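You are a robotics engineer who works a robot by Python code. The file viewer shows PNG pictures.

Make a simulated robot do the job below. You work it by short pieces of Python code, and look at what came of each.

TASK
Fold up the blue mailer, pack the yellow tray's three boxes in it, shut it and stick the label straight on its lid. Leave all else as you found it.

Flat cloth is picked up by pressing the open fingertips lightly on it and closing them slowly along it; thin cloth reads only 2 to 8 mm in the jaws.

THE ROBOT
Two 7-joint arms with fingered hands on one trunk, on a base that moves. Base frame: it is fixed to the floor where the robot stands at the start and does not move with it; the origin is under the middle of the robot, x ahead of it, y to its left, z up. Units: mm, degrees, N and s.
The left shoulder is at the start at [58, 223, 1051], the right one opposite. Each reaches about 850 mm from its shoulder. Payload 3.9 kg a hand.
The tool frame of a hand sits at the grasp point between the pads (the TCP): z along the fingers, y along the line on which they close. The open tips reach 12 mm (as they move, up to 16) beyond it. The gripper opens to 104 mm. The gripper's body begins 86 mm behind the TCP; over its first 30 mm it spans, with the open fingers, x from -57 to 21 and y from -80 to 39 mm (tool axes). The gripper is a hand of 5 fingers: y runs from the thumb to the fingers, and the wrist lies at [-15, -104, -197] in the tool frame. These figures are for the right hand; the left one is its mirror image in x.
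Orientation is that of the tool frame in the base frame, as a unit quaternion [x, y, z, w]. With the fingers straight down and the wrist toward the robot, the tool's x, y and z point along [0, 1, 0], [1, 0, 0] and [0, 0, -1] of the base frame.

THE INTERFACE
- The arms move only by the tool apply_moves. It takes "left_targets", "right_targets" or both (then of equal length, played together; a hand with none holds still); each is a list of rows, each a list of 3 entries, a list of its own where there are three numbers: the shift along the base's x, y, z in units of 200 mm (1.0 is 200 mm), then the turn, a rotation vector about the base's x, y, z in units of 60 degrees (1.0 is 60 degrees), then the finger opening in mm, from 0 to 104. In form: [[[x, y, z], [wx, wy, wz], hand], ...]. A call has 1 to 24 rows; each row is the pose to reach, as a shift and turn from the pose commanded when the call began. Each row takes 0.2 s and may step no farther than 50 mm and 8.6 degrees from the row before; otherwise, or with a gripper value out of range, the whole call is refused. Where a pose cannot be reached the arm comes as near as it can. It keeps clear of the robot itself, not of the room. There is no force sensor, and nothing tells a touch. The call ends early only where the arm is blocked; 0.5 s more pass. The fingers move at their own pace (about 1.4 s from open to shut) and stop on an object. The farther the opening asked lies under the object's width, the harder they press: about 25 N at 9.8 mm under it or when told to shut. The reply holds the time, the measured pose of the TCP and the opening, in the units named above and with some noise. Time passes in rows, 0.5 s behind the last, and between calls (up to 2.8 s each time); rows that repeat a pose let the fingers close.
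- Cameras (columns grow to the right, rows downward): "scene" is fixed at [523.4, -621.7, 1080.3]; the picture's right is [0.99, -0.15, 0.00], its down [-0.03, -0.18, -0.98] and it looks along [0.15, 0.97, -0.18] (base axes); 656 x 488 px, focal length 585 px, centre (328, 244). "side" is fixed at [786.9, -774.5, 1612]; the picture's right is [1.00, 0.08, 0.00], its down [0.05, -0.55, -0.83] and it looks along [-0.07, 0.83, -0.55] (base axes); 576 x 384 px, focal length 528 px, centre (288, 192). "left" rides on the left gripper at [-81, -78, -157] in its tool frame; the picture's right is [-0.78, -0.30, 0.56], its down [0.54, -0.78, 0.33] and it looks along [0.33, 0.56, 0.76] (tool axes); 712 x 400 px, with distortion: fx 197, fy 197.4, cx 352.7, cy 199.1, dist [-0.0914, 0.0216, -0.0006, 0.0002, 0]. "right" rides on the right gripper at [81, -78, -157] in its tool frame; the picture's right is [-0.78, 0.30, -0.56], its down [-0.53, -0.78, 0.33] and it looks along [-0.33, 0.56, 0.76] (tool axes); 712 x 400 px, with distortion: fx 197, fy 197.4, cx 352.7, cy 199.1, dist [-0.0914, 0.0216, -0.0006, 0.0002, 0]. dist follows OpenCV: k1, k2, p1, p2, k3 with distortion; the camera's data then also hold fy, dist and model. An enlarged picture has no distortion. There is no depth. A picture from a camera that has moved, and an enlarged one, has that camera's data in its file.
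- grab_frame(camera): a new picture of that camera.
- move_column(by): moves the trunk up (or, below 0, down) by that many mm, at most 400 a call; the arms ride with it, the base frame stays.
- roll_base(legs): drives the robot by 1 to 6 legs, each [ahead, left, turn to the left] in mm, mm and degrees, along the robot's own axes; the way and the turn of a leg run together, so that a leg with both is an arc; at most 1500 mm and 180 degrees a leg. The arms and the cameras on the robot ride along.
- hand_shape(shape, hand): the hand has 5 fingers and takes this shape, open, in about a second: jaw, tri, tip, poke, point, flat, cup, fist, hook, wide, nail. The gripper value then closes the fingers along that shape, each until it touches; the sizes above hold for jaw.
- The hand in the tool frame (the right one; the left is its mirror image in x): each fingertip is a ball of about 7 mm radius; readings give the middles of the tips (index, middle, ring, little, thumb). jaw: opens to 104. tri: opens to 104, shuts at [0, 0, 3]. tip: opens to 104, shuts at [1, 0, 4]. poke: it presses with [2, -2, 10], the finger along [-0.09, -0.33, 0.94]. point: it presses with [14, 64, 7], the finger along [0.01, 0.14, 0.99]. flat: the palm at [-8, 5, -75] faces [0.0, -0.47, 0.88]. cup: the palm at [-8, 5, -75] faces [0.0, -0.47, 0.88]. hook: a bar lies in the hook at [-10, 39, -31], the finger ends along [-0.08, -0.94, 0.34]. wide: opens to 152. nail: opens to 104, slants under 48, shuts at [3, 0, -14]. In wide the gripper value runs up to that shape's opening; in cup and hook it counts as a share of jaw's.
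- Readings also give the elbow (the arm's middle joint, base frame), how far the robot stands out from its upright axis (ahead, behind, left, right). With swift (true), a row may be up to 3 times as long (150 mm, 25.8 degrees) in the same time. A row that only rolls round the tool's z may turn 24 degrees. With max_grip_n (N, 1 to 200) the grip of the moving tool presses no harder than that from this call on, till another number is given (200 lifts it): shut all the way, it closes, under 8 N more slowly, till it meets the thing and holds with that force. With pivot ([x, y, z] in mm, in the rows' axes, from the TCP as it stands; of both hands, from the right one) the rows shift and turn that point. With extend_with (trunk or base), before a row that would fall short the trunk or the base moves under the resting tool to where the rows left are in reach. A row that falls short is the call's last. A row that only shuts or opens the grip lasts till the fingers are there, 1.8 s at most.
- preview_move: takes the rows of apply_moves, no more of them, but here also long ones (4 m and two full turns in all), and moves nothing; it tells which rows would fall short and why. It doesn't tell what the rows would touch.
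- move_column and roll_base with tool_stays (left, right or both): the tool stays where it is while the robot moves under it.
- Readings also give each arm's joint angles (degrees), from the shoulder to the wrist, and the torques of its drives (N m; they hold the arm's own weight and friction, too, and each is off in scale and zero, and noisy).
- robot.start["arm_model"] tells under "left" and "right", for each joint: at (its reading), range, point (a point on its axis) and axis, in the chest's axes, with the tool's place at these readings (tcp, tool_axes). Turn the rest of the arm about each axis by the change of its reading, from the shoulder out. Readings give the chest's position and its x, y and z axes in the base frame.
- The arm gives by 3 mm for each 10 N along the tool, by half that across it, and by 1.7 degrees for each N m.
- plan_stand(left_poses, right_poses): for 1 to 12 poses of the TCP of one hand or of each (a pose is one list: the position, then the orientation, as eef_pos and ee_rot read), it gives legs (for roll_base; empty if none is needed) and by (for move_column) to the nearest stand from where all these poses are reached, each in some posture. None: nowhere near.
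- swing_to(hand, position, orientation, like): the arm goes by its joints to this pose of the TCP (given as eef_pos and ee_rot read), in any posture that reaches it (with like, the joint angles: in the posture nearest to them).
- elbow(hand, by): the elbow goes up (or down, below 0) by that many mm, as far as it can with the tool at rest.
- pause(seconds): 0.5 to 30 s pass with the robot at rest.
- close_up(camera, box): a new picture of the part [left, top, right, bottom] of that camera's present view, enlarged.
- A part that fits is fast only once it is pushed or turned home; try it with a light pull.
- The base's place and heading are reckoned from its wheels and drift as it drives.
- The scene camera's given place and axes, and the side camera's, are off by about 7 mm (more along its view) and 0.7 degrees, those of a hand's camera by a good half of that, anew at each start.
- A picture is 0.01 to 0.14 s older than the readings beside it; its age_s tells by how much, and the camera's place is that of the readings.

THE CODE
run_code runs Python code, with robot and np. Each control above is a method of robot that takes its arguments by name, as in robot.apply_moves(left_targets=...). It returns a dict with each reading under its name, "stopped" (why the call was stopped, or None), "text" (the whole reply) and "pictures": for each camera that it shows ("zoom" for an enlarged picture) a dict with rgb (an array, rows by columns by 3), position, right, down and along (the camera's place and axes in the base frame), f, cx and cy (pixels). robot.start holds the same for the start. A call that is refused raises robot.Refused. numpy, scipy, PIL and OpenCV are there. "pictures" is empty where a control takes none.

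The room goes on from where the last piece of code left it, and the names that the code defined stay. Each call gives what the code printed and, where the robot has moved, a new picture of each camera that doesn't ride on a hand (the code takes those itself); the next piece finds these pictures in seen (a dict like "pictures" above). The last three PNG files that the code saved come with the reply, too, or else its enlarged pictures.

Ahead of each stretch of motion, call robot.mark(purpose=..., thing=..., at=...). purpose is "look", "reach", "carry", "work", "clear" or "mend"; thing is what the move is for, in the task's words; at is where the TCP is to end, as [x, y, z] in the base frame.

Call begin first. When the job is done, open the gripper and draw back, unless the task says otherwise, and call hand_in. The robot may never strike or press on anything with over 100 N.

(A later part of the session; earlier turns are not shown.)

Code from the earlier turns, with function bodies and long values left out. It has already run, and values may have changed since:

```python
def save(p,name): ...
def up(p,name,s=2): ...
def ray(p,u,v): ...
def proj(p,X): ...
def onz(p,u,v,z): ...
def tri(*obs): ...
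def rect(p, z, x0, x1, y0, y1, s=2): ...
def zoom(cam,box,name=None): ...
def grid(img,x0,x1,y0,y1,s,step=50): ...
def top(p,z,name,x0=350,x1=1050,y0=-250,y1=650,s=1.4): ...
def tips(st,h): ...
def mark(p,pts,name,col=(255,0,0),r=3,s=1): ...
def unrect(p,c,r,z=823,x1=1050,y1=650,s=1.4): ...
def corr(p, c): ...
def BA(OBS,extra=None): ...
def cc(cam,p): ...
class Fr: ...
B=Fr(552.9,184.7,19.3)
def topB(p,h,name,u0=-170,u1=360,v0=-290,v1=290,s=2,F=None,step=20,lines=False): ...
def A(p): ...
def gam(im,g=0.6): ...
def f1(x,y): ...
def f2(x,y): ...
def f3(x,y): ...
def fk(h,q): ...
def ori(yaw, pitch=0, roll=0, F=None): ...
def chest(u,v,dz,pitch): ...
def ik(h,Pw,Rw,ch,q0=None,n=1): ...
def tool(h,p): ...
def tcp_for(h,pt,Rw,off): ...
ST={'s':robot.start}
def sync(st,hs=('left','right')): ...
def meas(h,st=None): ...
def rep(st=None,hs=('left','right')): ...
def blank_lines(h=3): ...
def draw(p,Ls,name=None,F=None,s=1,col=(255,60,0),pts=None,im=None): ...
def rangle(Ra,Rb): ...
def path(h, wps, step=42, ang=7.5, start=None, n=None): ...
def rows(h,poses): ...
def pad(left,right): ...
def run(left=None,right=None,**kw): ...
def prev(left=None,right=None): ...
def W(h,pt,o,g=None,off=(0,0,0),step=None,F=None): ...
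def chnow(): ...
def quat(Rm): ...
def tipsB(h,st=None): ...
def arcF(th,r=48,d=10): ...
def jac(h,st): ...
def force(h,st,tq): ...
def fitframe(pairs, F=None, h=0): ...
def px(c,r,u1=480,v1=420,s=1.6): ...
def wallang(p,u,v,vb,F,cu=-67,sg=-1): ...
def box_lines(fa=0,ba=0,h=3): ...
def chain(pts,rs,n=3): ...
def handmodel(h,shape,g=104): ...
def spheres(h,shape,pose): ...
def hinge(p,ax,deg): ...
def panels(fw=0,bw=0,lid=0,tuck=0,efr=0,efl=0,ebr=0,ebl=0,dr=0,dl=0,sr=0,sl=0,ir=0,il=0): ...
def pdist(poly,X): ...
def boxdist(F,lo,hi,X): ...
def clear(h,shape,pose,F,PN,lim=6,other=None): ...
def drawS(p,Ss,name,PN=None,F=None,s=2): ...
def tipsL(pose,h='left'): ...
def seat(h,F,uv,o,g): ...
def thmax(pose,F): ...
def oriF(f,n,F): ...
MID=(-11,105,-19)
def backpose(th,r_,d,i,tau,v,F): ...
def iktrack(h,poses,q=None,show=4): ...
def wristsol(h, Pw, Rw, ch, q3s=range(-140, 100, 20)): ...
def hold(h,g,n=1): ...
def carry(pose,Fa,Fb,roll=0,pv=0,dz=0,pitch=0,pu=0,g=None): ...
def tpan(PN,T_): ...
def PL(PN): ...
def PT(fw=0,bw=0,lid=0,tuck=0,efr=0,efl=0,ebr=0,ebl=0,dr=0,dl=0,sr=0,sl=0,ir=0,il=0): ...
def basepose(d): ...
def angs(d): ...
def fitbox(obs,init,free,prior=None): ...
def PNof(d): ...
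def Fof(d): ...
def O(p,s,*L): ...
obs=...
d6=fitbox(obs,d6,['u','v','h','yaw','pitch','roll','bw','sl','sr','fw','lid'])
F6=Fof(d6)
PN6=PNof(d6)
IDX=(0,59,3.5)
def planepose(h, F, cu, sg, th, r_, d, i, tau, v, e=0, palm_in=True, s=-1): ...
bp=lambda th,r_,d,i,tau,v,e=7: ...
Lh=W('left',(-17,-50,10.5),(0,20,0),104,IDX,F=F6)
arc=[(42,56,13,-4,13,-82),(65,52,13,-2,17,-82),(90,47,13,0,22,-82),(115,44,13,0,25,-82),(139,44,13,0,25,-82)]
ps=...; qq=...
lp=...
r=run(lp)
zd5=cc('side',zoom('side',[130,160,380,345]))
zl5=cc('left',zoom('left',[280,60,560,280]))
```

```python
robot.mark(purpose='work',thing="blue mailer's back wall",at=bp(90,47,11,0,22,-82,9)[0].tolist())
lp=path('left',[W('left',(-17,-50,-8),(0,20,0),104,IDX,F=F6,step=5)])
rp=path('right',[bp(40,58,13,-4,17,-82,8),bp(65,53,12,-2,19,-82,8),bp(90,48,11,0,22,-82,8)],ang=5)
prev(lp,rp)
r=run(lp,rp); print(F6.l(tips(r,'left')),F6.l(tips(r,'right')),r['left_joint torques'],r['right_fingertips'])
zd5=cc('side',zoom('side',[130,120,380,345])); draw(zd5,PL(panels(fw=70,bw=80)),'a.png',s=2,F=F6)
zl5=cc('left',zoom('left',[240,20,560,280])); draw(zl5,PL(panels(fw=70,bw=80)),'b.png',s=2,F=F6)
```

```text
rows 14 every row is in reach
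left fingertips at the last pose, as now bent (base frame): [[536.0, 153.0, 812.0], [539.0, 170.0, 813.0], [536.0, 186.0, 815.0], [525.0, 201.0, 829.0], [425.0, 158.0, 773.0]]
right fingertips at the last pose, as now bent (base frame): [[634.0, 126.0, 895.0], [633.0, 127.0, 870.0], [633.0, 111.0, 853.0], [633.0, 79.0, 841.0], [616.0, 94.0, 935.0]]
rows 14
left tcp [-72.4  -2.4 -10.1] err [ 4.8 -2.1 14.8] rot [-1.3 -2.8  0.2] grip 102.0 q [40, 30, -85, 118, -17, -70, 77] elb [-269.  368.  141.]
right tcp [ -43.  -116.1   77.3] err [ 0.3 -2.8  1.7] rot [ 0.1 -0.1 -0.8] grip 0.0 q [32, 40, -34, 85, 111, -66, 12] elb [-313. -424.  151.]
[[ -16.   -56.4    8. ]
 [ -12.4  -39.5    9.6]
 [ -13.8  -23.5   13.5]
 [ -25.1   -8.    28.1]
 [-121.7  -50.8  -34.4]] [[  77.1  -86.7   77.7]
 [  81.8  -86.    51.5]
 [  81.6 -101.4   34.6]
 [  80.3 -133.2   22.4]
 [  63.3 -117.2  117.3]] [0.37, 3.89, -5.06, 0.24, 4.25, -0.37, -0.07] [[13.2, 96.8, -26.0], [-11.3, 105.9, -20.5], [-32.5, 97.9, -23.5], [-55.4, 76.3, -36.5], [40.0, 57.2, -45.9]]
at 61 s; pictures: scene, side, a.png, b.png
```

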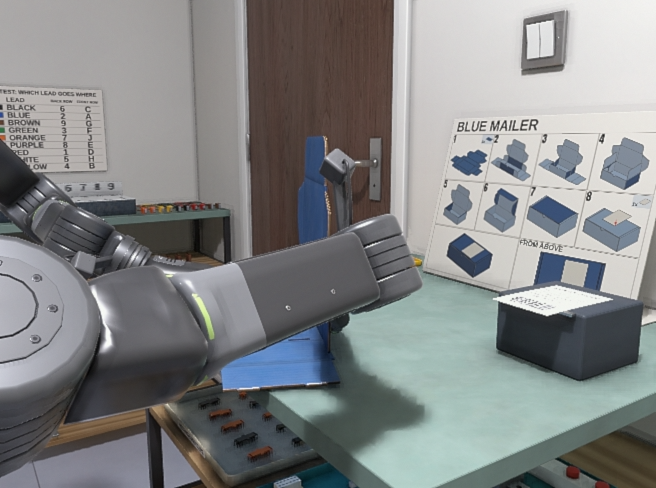

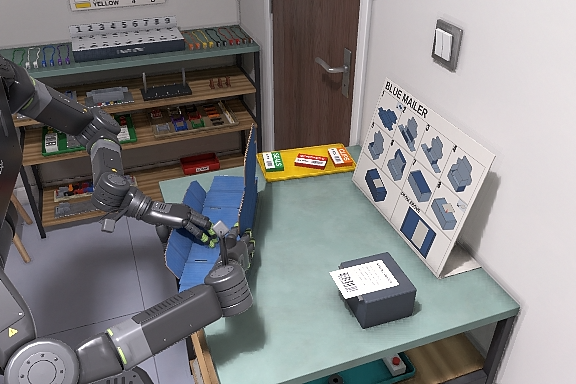

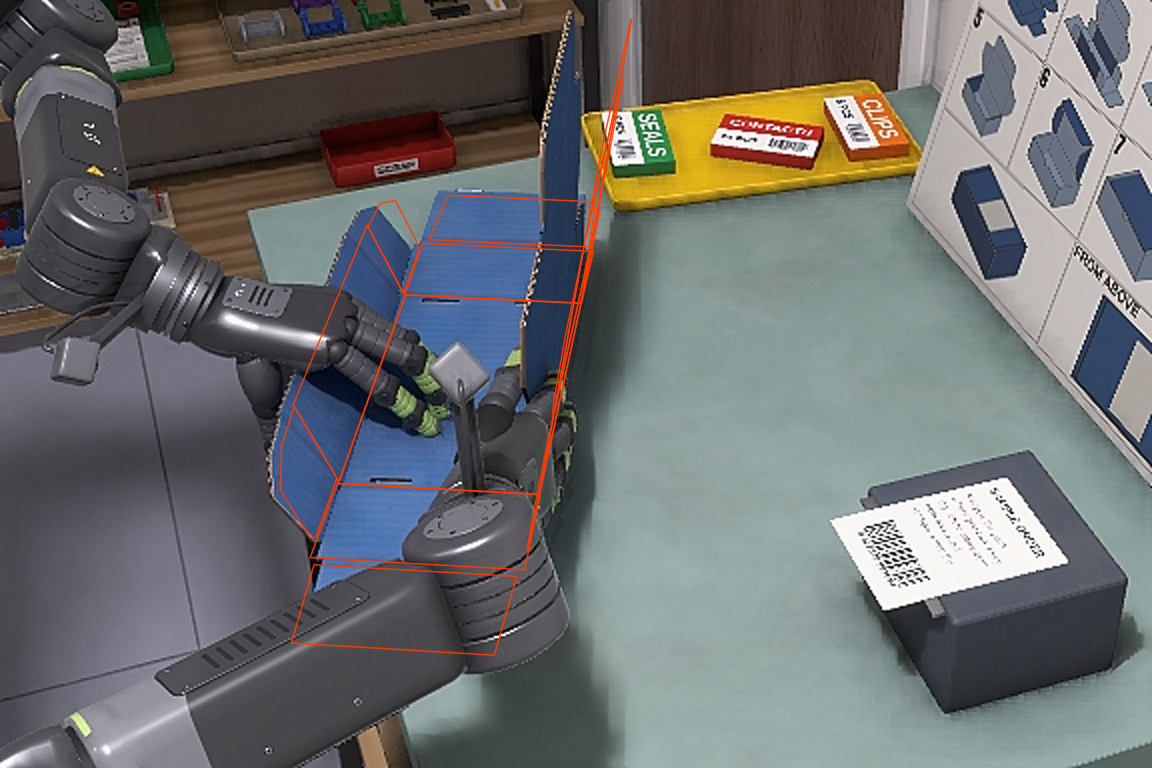

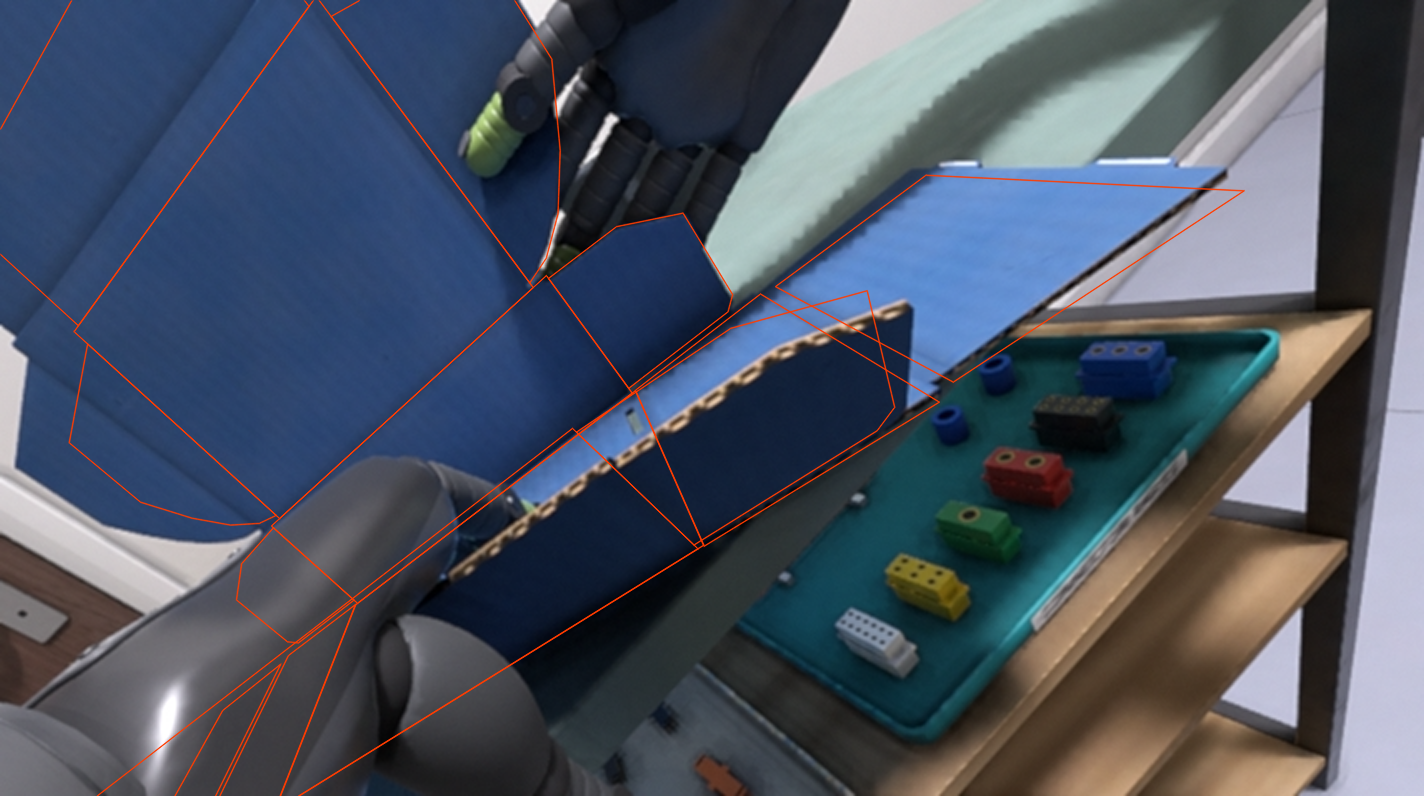

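```python
rp=path('right',[bp(115,45,9,1,25,-82,5),bp(140,45,8,1,25,-82,4)],ang=5)
print(clear('right','flat',rp[-1],F6,panels(fw=60,bw=136),lim=3,other=spheres('left','jaw',meas('left')+(102,))))
prev(None,rp)
r=run(None,rp); print(F6.l(tips(r,'left')),F6.l(tips(r,'right')),r['right_fingertips'])
zd5=cc('side',zoom('side',[100,120,350,345])); draw(zd5,PL(panels(fw=60,bw=135)),'a.png',s=2,F=F6)
zl5=cc('left',robot.grab_frame(camera='left')['pictures']['left']); draw(zl5,PL(panels(fw=60,bw=135)),'b.png',s=2,F=F6)
```

```text
['index-back:-6', 'index-lid:-9', 'index-dustr:-11', 'middle-back:-4', 'middle-ebr:-4', 'ring-back:-2', 'ring-ebr:-5', 'little-ebr:-9']
rows 10 every row is in reach
right fingertips at the last pose, as now bent (base frame): [[569.0, 127.0, 872.0], [592.0, 127.0, 858.0], [603.0, 110.0, 847.0], [609.0, 78.0, 837.0], [530.0, 98.0, 891.0]]
rows 10
right tcp [ -76.1 -101.5    5.4] err [ 1.  -2.6  8.4] rot [ 0.5 -1.1 -0.6] grip 96.0 q [13, 45, -35, 108, 81, -34, -7] elb [-392. -447.  139.]
[[ -18.1  -56.5    8. ]
 [ -13.9  -40.8    9.4]
 [ -14.3  -25.    13.6]
 [ -25.6   -9.5   28.2]
 [-122.2  -52.5  -34.2]] [[  17.9  -85.6   58.4]
 [  40.6  -85.9   48.4]
 [  52.  -102.2   37.1]
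 [  57.2 -134.9   27. ]
 [ -24.1 -113.3   81.4]] [[10.9, 94.9, -22.7], [-11.3, 105.9, -20.5], [-32.5, 97.9, -23.5], [-55.4, 74.7, -35.1], [42.3, 55.9, -46.0]]
at 63 s; pictures: scene, side, a.png, b.png
```

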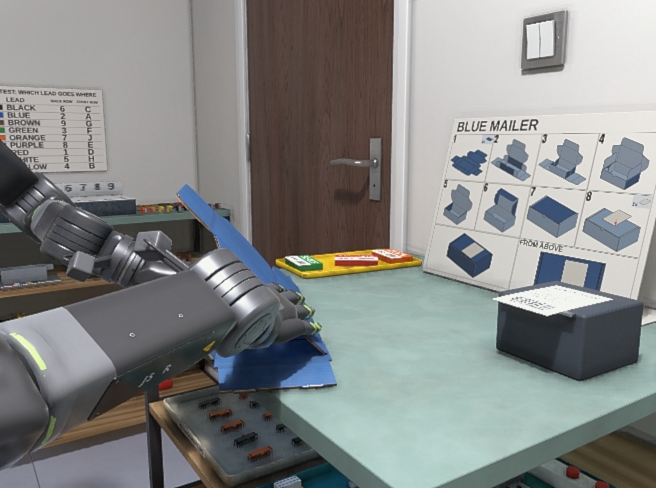

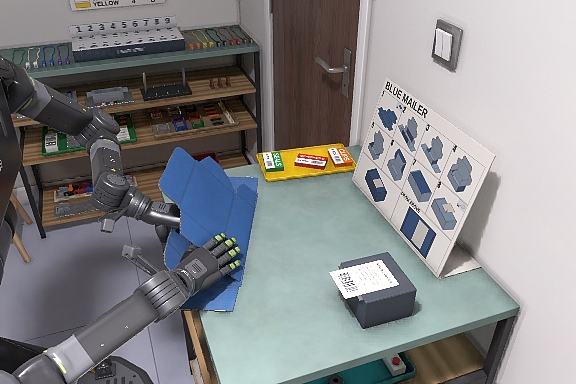

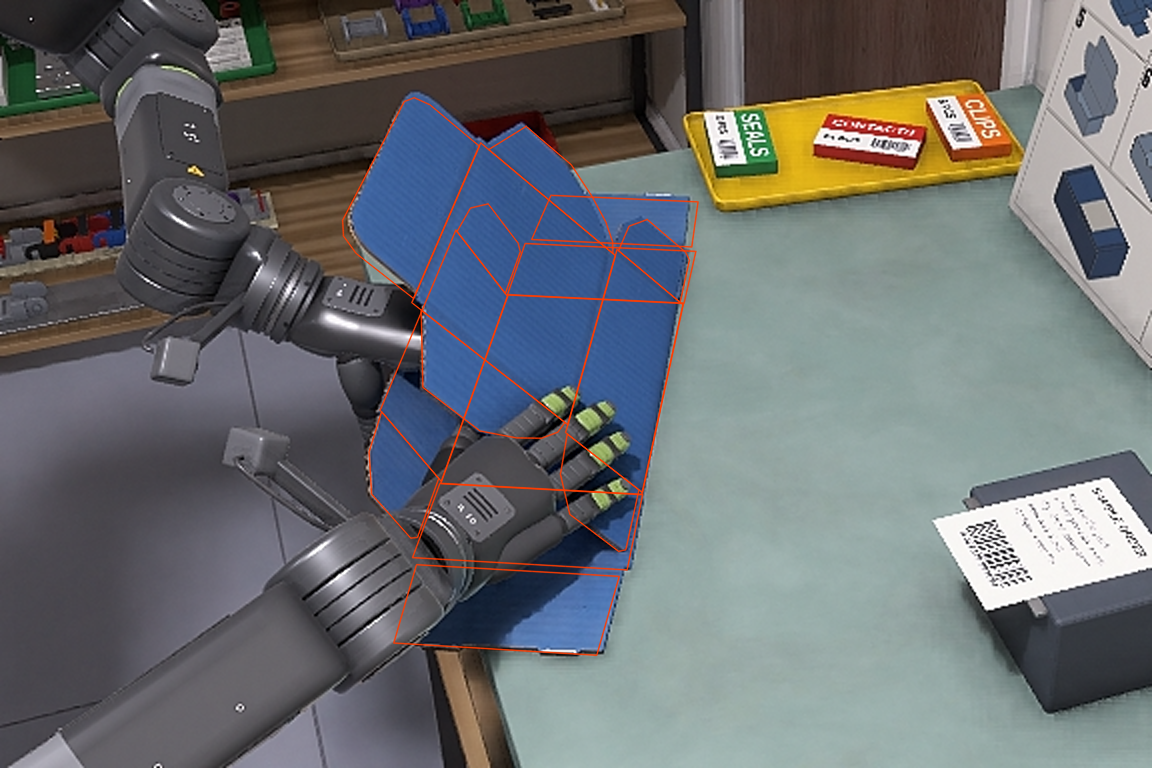

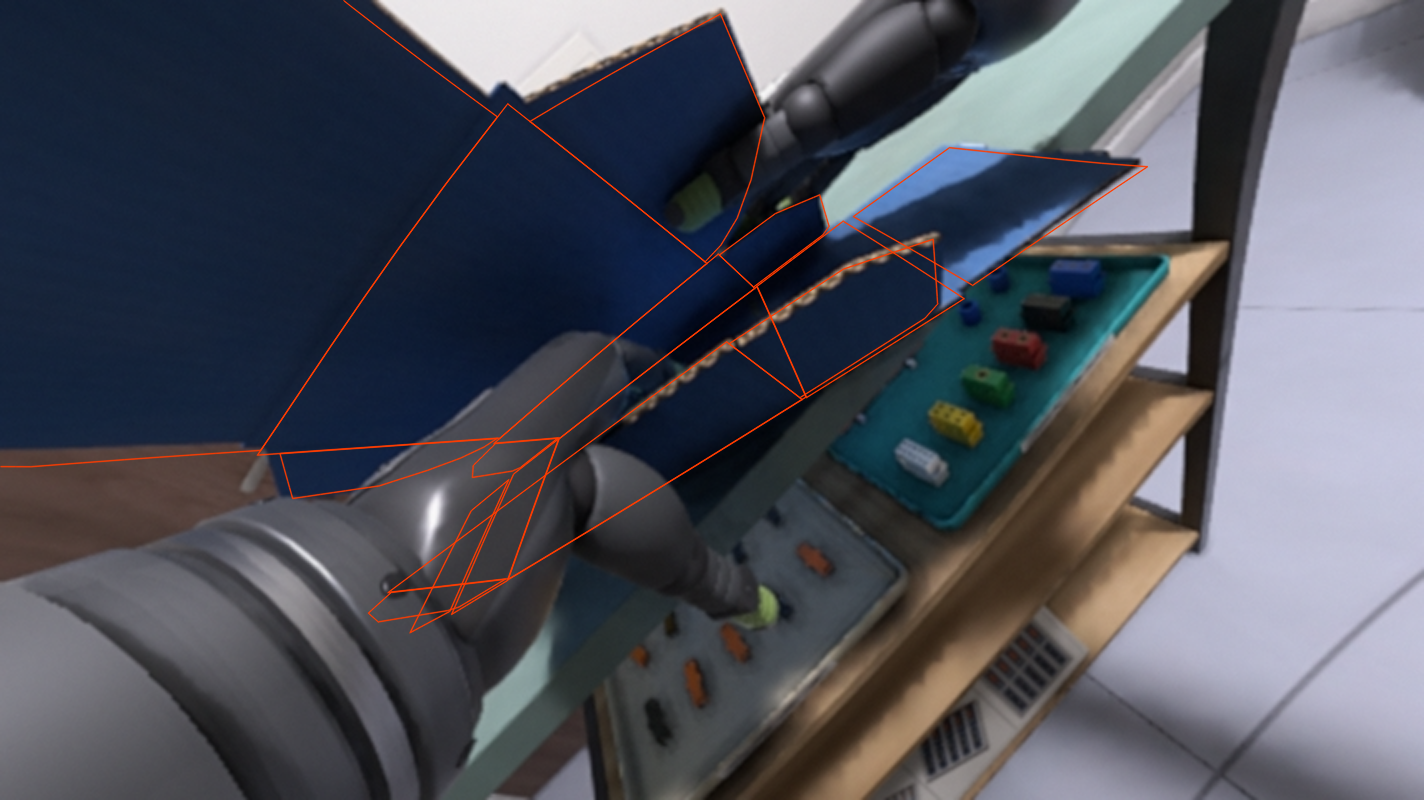

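```python
F6=Fr(*F6.w([-2,0,0])[:2],F6.deg)
bp=lambda th,r_,d,i,tau,v,e=7: planepose('right',F6,67,1,th,r_,d,i,tau,v,e)
rp=path('right',[bp(100,46,11,0,24,-83,7),bp(66,50,13,-2,22,-86,9),bp(60,44,14,0,30,-135,9)+(22,),bp(58,36,16,0,35,-150,5)+(16,)],ang=7)
print([clear('right','flat',p_,F6,panels(fw=60,bw=60),lim=0) for p_ in rp[-5:]])
robot.mark(purpose='reach',thing="blue mailer's right back ear",at=rp[-1][0].tolist())
prev(None,rp)
r=run(None,rp); print(F6.l(tips(r,'right')))
zd5=cc('side',zoom('side',[130,120,380,345])); draw(zd5,PL(panels(fw=60,bw=58)),'a.png',s=2,F=F6)
zl5=cc('left',zoom('left',[240,20,560,280])); draw(zl5,PL(panels(fw=60,bw=58)),'b.png',s=2,F=F6)
```

```text
[['index-lid:-7', 'index-dustr:-7', 'middle-back:-3', 'middle-ebr:-4', 'ring-ebr:-5', 'little-ebr:-5'], ['index-back:-3', 'index-lid:-8', 'index-dustr:-10', 'middle-back:-1', 'middle-ebr:-2', 'ring-ebr:-2', 'little-ebr:-4'], ['index-ebr:-1', 'index-dustr:-2'], ['thumb-dustr:-1'], []]
rows 14 every row is in reach
right fingertips at the last pose, as now bent (base frame): [[660.0, 63.0, 866.0], [652.0, 59.0, 843.0], [646.0, 40.0, 833.0], [639.0, 6.0, 831.0], [679.0, 43.0, 914.0]]
rows 14
right tcp [ -11.1 -186.7  103.4] err [-1.2 -0.6 -0.7] rot [ 0.1 -0.  -0.1] grip 96.0 q [50, 35, -41, 52, 119, -96, 30] elb [-241. -404.  193.]
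[[ 109.8 -146.8   45.6]
 [ 100.3 -151.2   22. ]
 [  92.4 -170.1   11.7]
 [  88.2 -203.9   10.7]
 [ 127.1 -167.    92.9]]
at 67 s; pictures: scene, side, a.png, b.png
```

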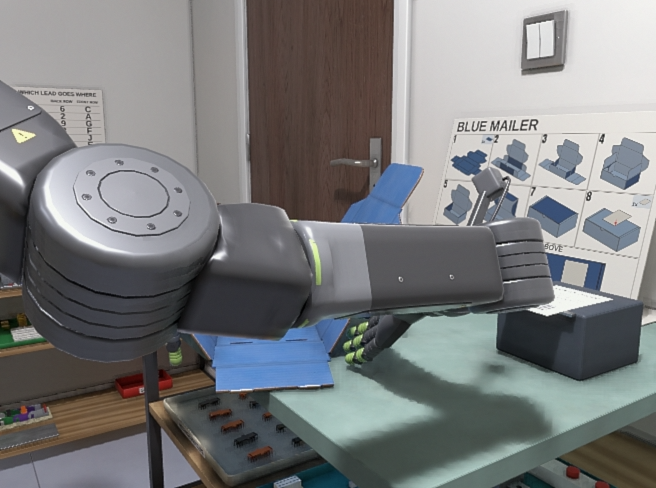

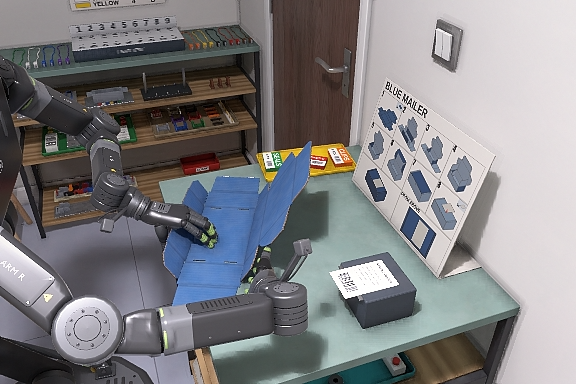

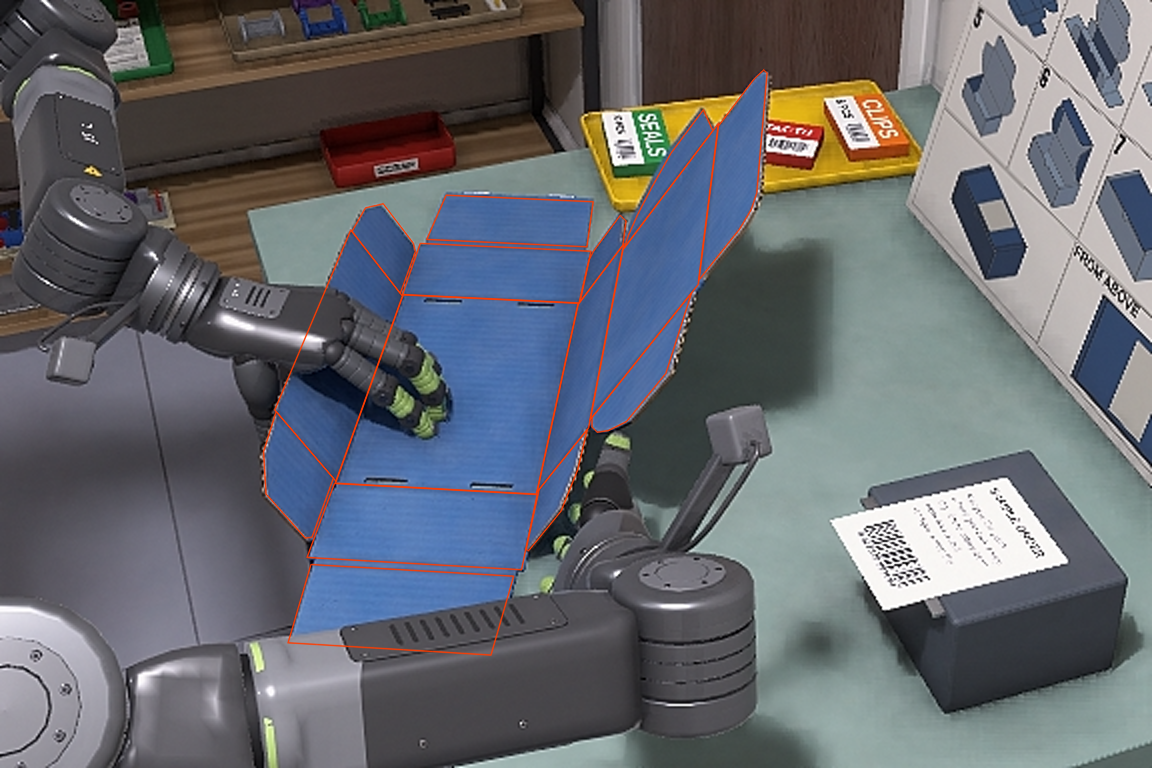

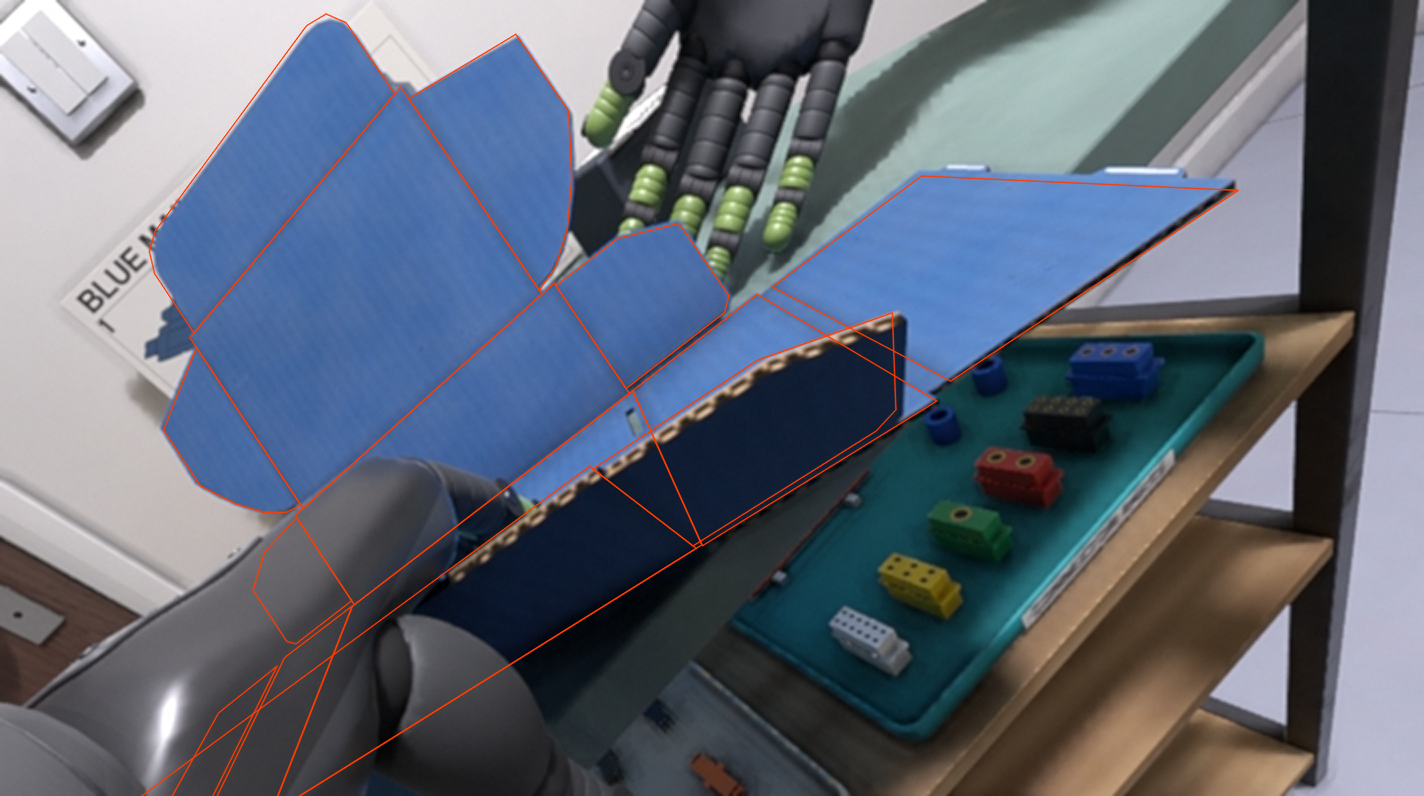

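```python
def earpose(h,F,cu,sg,th,gam,s,a=42,d=9,r_=33,tau=35,i=0,e=0,palm_in=True):
    g=np.radians(gam)
    return planepose(h,F,cu,sg,th,r_,-(a*np.sin(g)-d*np.cos(g)),i,tau,s*(105.5+a*np.cos(g)+d*np.sin(g)),e,palm_in,s)
Ls=spheres('left','jaw',meas('left')+(102,))
print(clear('left','jaw',meas('left')+(102,),F6,panels(fw=59,bw=58)))
be=[(60,10),(64,35),(68,60),(70,90),(70,112),(70,132)]
for th,g in be: print(th,g,clear('right','flat',earpose('right',F6,67,1,th,g,-1),F6,panels(fw=59,bw=th,ebr=g),lim=3,other=Ls))
fe=[(59,-12),(60,10),(61,35),(62,60),(62,90),(62,112),(62,132)]
for th,g in fe: print(th,g,clear('right','flat',earpose('right',F6,-67,-1,th,g,-1,palm_in=False,r_=35),F6,panels(fw=th,bw=58,ebr=60,efr=max(g,0)),lim=3,other=Ls))
w1=[earpose('right',F6,67,1,th,g,-1)+(14,) for th,g in be]
out1=planepose('right',F6,67,1,85,42,-50,0,33,-160)
out2=planepose('right',F6,-67,-1,70,40,-30,0,35,-195,palm_in=False)
out3=planepose('right',F6,-67,-1,59,37,18,0,35,-188,palm_in=False)
pre=earpose('right',F6,-67,-1,59,-12,-1,palm_in=False,r_=35)
rp1=path('right',w1); rp2=path('right',[earpose('right',F6,67,1,70,90,-1,a=50)+(25,),out1+(30,),out2,out3+(30,),pre+(20,)],start=rp1[-1])
print(len(rp1),len(rp2),[clear('right','flat',p_,F6,panels(fw=59,bw=58,ebr=60),lim=3,other=Ls) for p_ in rp2])
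prev(None,rp1+rp2)
```

```text
['index-floor:-1', 'index-table:2', 'middle-floor:-1', 'middle-table:2', 'ring-floor:2', 'ring-table:5', 'little-front:6', 'palm-front:6']
60 10 ['index-ebr:-3', 'middle-ebr:0']
64 35 ['index-ebr:-4', 'middle-ebr:-0']
68 60 ['index-ebr:-5', 'middle-ebr:-0']
70 90 ['index-ebr:-5', 'middle-ebr:-0']
70 112 ['index-ebr:-4', 'middle-ebr:0']
70 132 ['index-ebr:-2', 'middle-ebr:0']
59 -12 []
60 10 ['index-efr:1', 'middle-efr:-0']
61 35 ['index-efr:-1', 'middle-efr:-0']
62 60 ['index-efr:-3', 'middle-efr:-0']
62 90 ['index-efr:-5', 'middle-efr:-0']
62 112 ['index-efr:-5', 'index-other.index:16', 'middle-efr:0']
62 132 ['index-efr:-5', 'index-other.index:2', 'index-other.palm:17', 'middle-efr:0', 'middle-other.index:12']
9 12 [['middle-ebr:-8', 'ring-ebr:-8'], ['middle-ebr:-4', 'ring-ebr:2'], [], [], [], [], [], [], [], [], [], []]
rows 21 every row is in reach
right fingertips at the last pose, as now bent (base frame): [[438.0, 68.0, 863.0], [453.0, 64.0, 843.0], [457.0, 45.0, 832.0], [455.0, 11.0, 826.0], [405.0, 48.0, 901.0]]
at 67 s; pictures: scene, side
```

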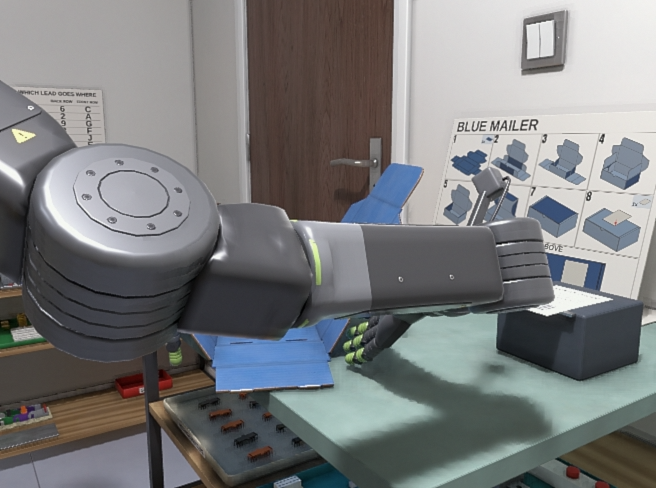

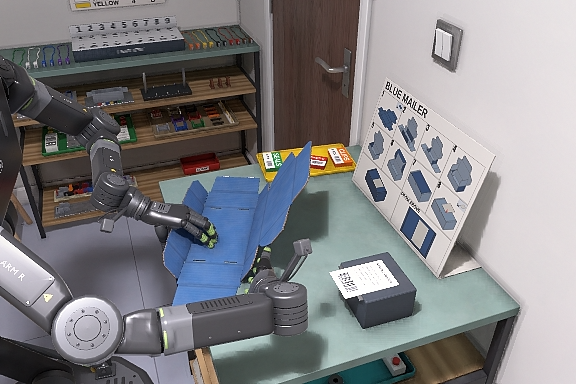

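```python
robot.mark(purpose='work',thing="blue mailer's right back ear",at=rp1[-1][0].tolist())
r=run(None,rp1)
zl5=cc('left',zoom('left',[240,20,560,280])); draw(zl5,PL(panels(fw=60,bw=70,ebr=135)),'a.png',s=2,F=F6)
robot.mark(purpose='reach',thing="blue mailer's right front ear",at=rp2[-1][0].tolist())
r=run(None,rp2); print(F6.l(tips(r,'right')))
zd5=cc('side',zoom('side',[130,120,380,345])); draw(zd5,PL(panels(fw=60,bw=58,ebr=60)),'b.png',s=2,F=F6)
zl5=cc('left',zoom('left',[240,20,560,280])); draw(zl5,PL(panels(fw=60,bw=58,ebr=60)),'c.png',s=2,F=F6)
```

```text
rows 9
right tcp [-54.  -98.  118.7] err [-0.9 -0.2  0. ] rot [-0.1  0.1 -0.1] grip 96.0 q [41, 39, -42, 84, 113, -76, 44] elb [-281. -424.  178.]
rows 12
right tcp [-241.8  -97.    20.2] err [-0.5 -0.7 -1.7] rot [-0.3  0.1 -0. ] grip 96.0 q [-7, 61, -34, 135, 55, -33, 42] elb [-468. -503.  199.]
[[-113.3 -141.5   40.8]
 [-103.8 -145.2   18.2]
 [ -94.6 -164.8    9.1]
 [ -97.  -198.6    4.5]
 [-146.1 -160.5   78.8]]
at 73 s; pictures: scene, side, a.png, b.png, c.png
```

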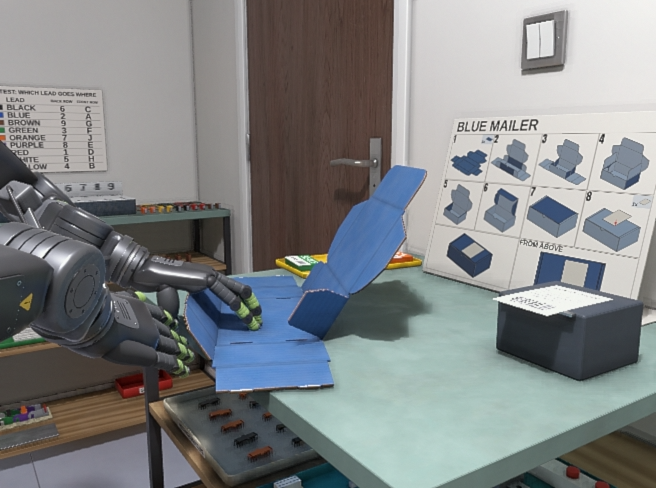

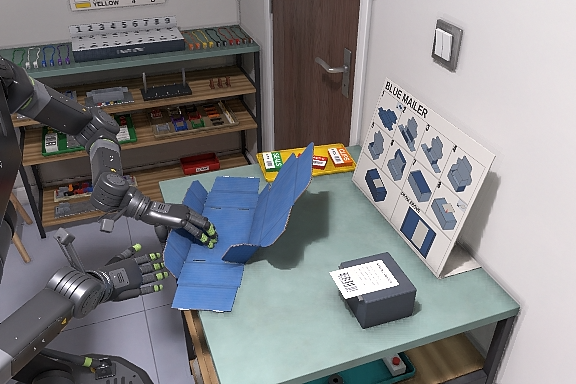

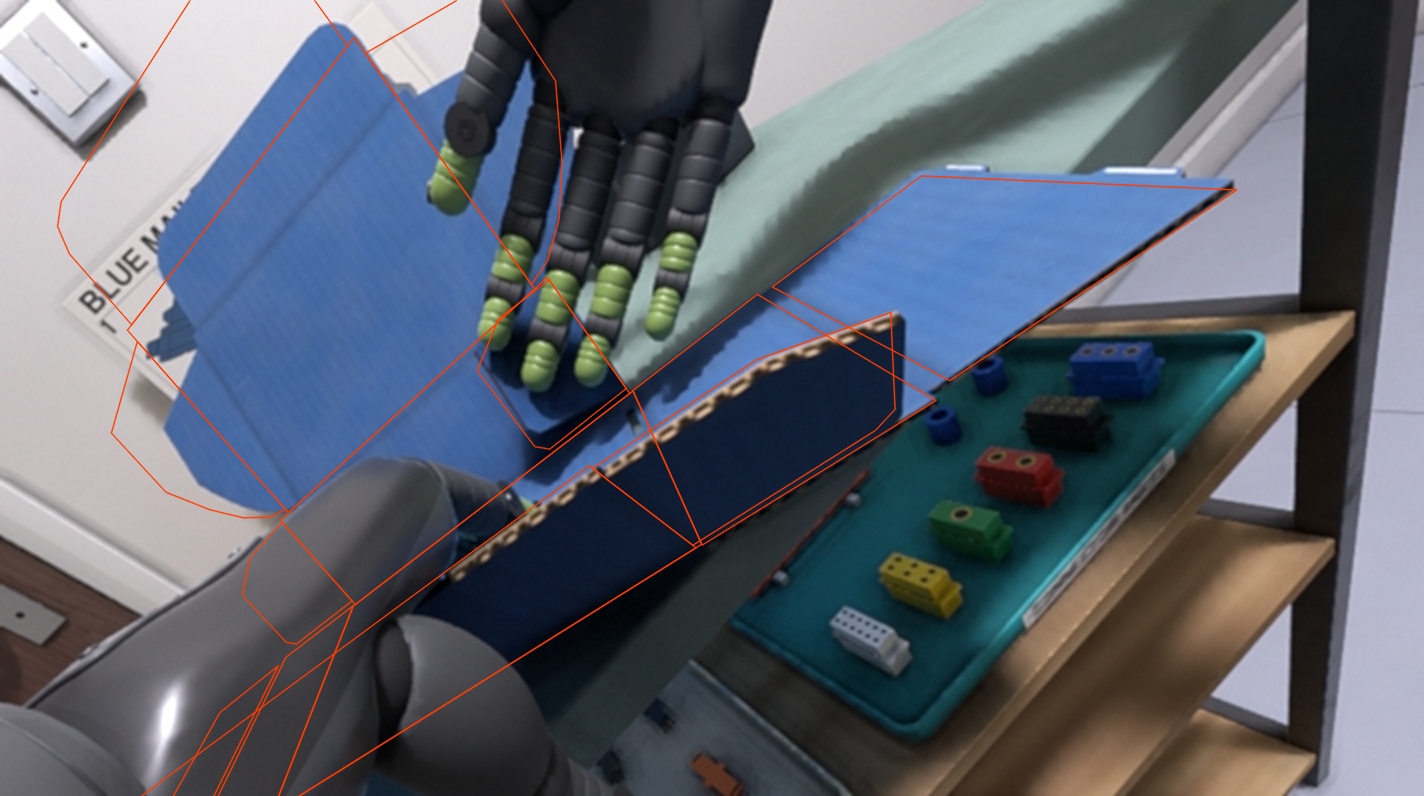

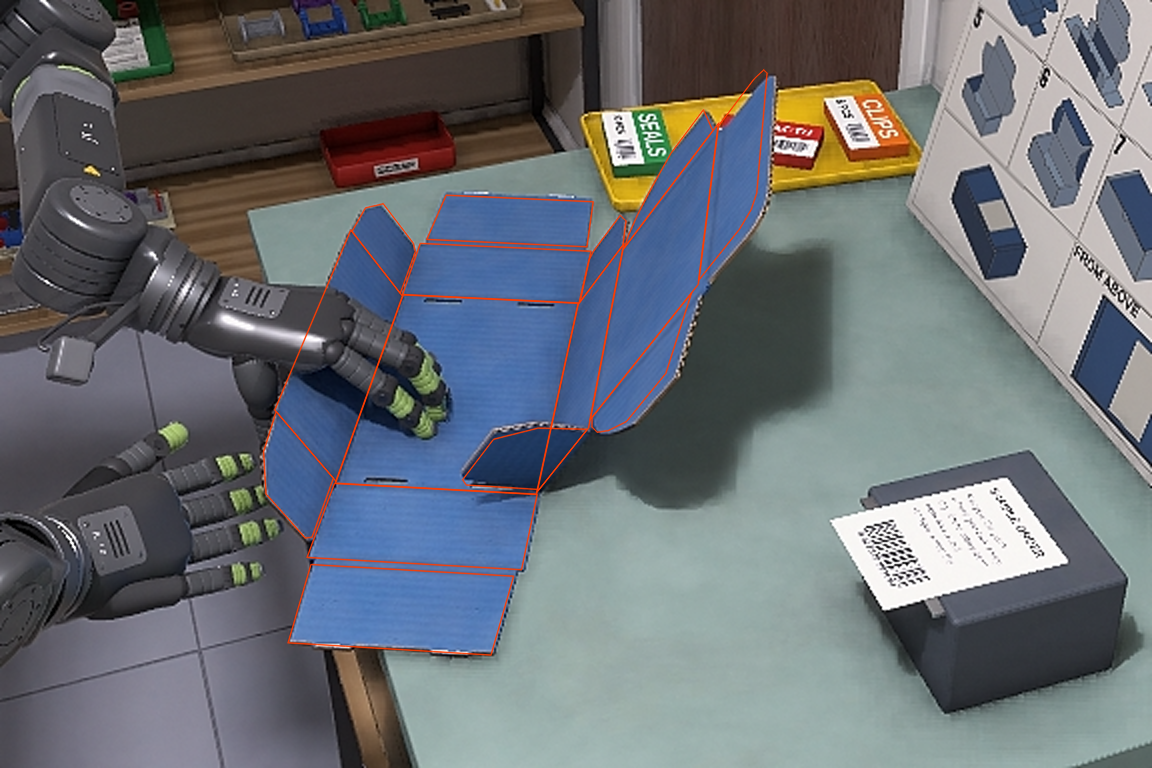

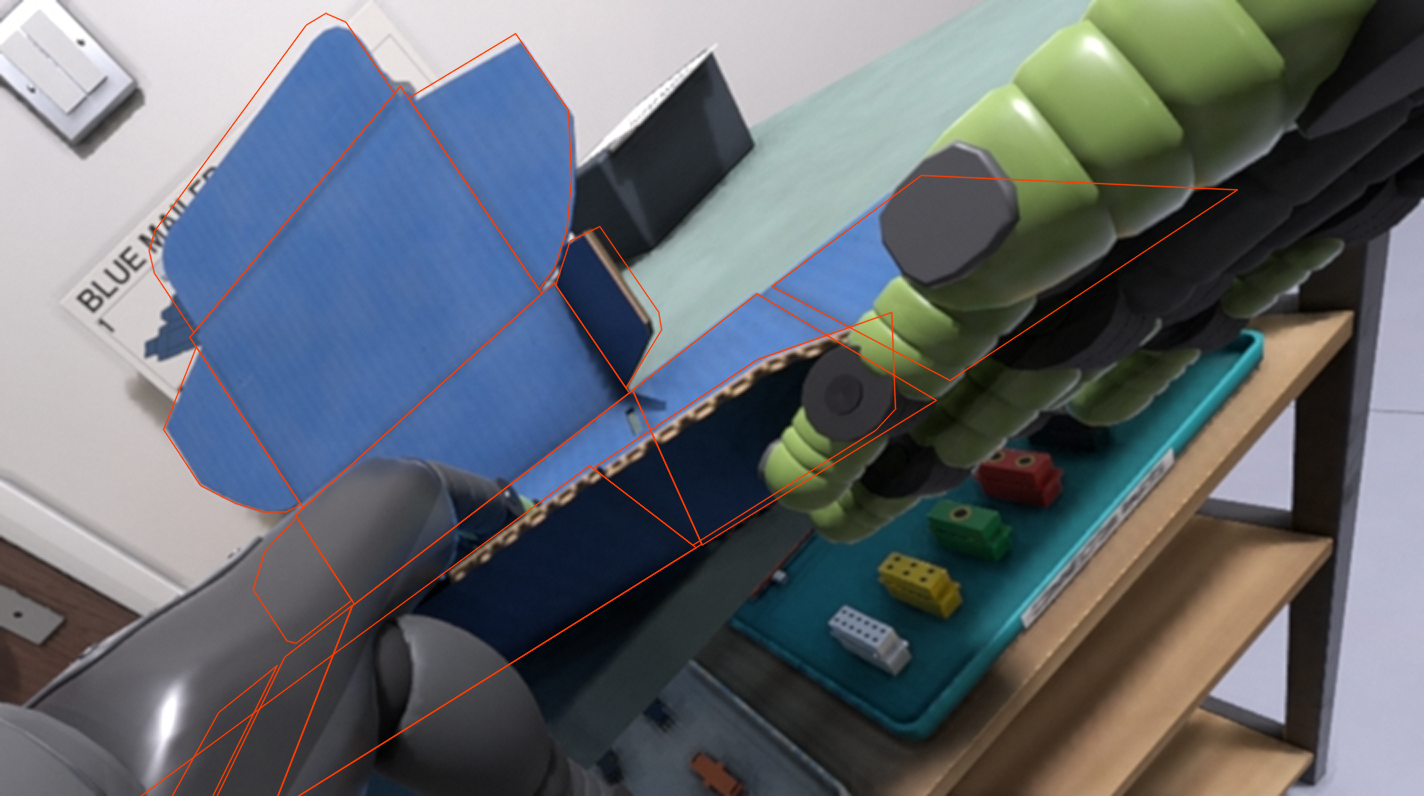

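```python
w1=[earpose('right',F6,-67,-1,th,g,-1,palm_in=False,r_=36)+(14,) for th,g in [(60,10),(61,35),(62,60),(62,90),(62,117)]]
rp1=path('right',w1)
def sidef(h,F,u,v,hh,inc,s=-1,step=None):
    c,sn=np.cos(np.radians(inc)),np.sin(np.radians(inc))
    return W(h,(u,v,hh),oriF((0,-s*c,-sn),(0,0,-1),F),104,MID,F=F,step=step)
back=planepose('right',F6,-67,-1,55,48,-40,0,28,-165,palm_in=False)
rp2=path('right',[earpose('right',F6,-67,-1,62,90,-1,palm_in=False,r_=38,a=48)+(25,),back+(35,),sidef('right',F6,-55,-272,30,18),sidef('right',F6,-55,-280,-18,15,step=25)],start=rp1[-1])
print(len(rp1),len(rp2),[clear('right','flat',p_,F6,panels(fw=60,bw=58,ebr=66,efr=55),lim=4,other=Ls) for p_ in rp2])
print(clear('right','flat',sidef('right',F6,-55,-228,-22,15),F6,panels(fw=60,bw=58,ebr=66,efr=55),lim=10))
prev(None,rp1+rp2); iktrack('right',rp1+rp2)
```

```text
8 13 [['middle-efr:-4', 'ring-efr:-7'], ['middle-efr:4'], [], [], [], [], [], [], [], [], [], [], []]
['middle-inr:6', 'ring-inr:8', 'little-table:2']
rows 21 every row is in reach
right fingertips at the last pose, as now bent (base frame): [[475.0, -82.0, 804.0], [497.0, -72.0, 799.0], [518.0, -80.0, 804.0], [540.0, -106.0, 805.0], [446.0, -127.0, 807.0]]
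   0 [ 10.  69. -52. 134.  52. -26.  52.] 0.0 [-429. -526.  238.]
   4 [ 18.  65. -49. 131.  67. -33.  46.] 0.0 [-406. -516.  225.]
   8 [ 20.  62. -48. 129.  67. -36.  46.] 0.0 [-395. -508.  215.]
   12 [-22.  50.   3. 123.  96. -53. -22.] 0.0 [-527. -477.  168.]
   16 [-19.  46.  11. 108. 103. -68. -64.] 0.0 [-520. -465.  152.]
   20 [-15.  41.   6.  92. 105. -71. -92.] 0.0 [-513. -442.  127.]
at 73 s; pictures: scene, side
```

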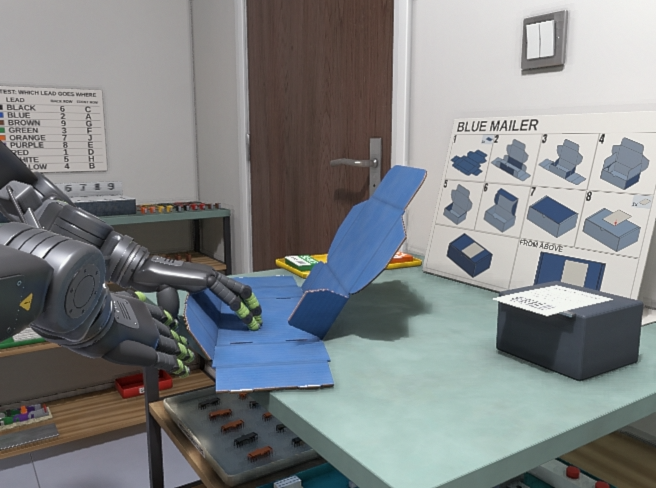

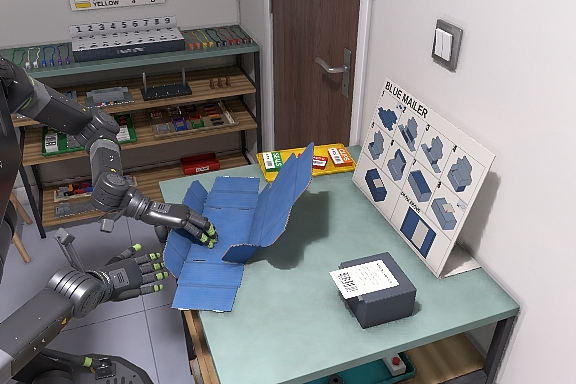

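```python
robot.mark(purpose='work',thing="blue mailer's right front ear",at=rp1[-1][0].tolist())
r=run(None,rp1)
lw=[W('left',(-17,-48,40),(0,18,0),100,IDX,F=F6,step=25),W('left',(-60,-20,88),(-6,4,0),85,F=F6),W('left',(-14,45,84),(-17,0,0),72,F=F6),W('left',(-3,62,35),(-20,0,0),72,F=F6,step=25),W('left',(-3,62,16),(-20,0,0),72,F=F6,step=12),W('left',(-3,62,-1),(-20,0,0),72,F=F6,step=8)]
rp2=rp2+path('right',[sidef('right',F6,-57,-230,-22,15,step=18)],start=rp2[-1])
lp=hold('left',104,2)+path('left',lw)
PNa=panels(fw=60,bw=58,ebr=66,efr=55)
lp,rp2,n=pad(lp,rp2); print(n,[clear('left','jaw',a,F6,PNa,lim=3,other=spheres('right','flat',b)) for a,b in zip(lp,rp2)])
prev(lp,rp2)
```

```text
rows 8
right tcp [-174.9  -67.5   58.3] err [-0.1 -1.2  1.1] rot [-0.2 -0.2 -0.2] grip 0.0 q [12, 51, -37, 130, 62, -48, 46] elb [-405. -474.  165.]
16 [['index-floor:-9', 'index-table:-8', 'middle-floor:-9', 'middle-table:-8', 'ring-floor:-8', 'ring-table:-8', 'little-floor:2', 'little-front:-1', 'palm-front:-5'], ['index-floor:-9', 'index-table:-8', 'middle-floor:-9', 'middle-table:-8', 'ring-floor:-8', 'ring-table:-8', 'little-floor:2', 'little-front:-1', 'palm-front:-5'], [], [], [], [], [], [], [], [], [], ['index-floor:1', 'middle-floor:1', 'thumb-floor:1'], ['index-floor:-8', 'index-table:-5', 'middle-floor:-8', 'middle-table:-5', 'ring-floor:-5', 'ring-table:-2', 'thumb-floor:-7', 'thumb-table:-4'], ['index-floor:-8', 'index-table:-8', 'middle-floor:-8', 'middle-table:-8', 'ring-floor:-8', 'ring-table:-8', 'thumb-floor:-9', 'thumb-table:-8'], ['index-floor:-8', 'index-table:-8', 'middle-floor:-8', 'middle-table:-8', 'ring-floor:-8', 'ring-table:-8', 'thumb-floor:-9', 'thumb-table:-8'], ['index-floor:-8', 'index-table:-8', 'middle-floor:-8', 'middle-table:-8', 'ring-floor:-8', 'ring-table:-8',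 'thumb-floor:-9', 'thumb-table:-8']]
rows 16 every row is in reach
left fingertips at the last pose, as now bent (base frame): [[598.0, 246.0, 814.0], [608.0, 261.0, 814.0], [614.0, 276.0, 818.0], [616.0, 292.0, 836.0], [493.0, 291.0, 817.0]]
right fingertips at the last pose, as now bent (base frame): [[471.0, -32.0, 799.0], [495.0, -21.0, 799.0], [517.0, -30.0, 800.0], [538.0, -56.0, 801.0], [444.0, -77.0, 803.0]]
at 76 s; pictures: scene, side
```

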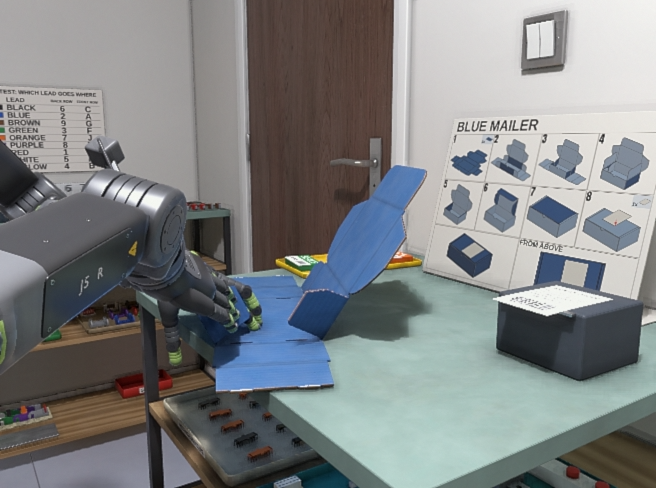

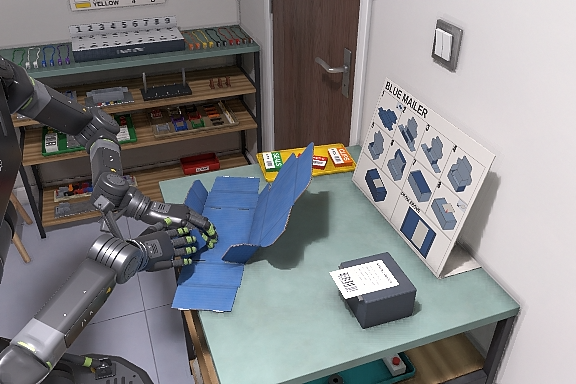

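```python
lp=hold('left',104,3)+path('left',lw,n=15)
robot.mark(purpose='reach',thing="blue mailer's right side wall",at=rp2[-1][0].tolist())
r=run(lp,rp2); print(F6.l(tips(r,'left')),F6.l(tips(r,'right')))
zd5=cc('side',zoom('side',[130,120,380,345])); draw(zd5,PL(PNa),'a.png',s=2,F=F6)
zs5=cc('scene',zoom('scene',[130,220,400,420])); draw(zs5,PL(PNa),'b.png',s=2,F=F6)
```

```text
rows 18
left tcp [24.9 79.6 13.2] err [ 0.5 -3.2 14.2] rot [-0.2 -0.2  0.1] grip 71.1 q [58, 37, -73, 98, 50, -54, 23] elb [-222.  404.  220.]
right tcp [-162.7 -252.8  -82.8] err [-0.9  1.3  0.3] rot [-0.1 -0.4  0.3] grip 96.0 q [-10, 52, -14, 96, 115, -53, -93] elb [-484. -476.  162.]
[[ 36.2  39.2   9.5]
 [ 40.3  55.2  11. ]
 [ 48.2  69.1  13.3]
 [ 54.   83.5  26.3]
 [-44.2  74.5  10.9]] [[ -83.  -239.1  -19.2]
 [ -58.5 -228.1  -20.2]
 [ -37.6 -237.3  -20.3]
 [ -15.8 -263.5  -17.8]
 [-110.4 -284.6  -16.9]]
at 80 s; pictures: scene, side, a.png, b.png
```

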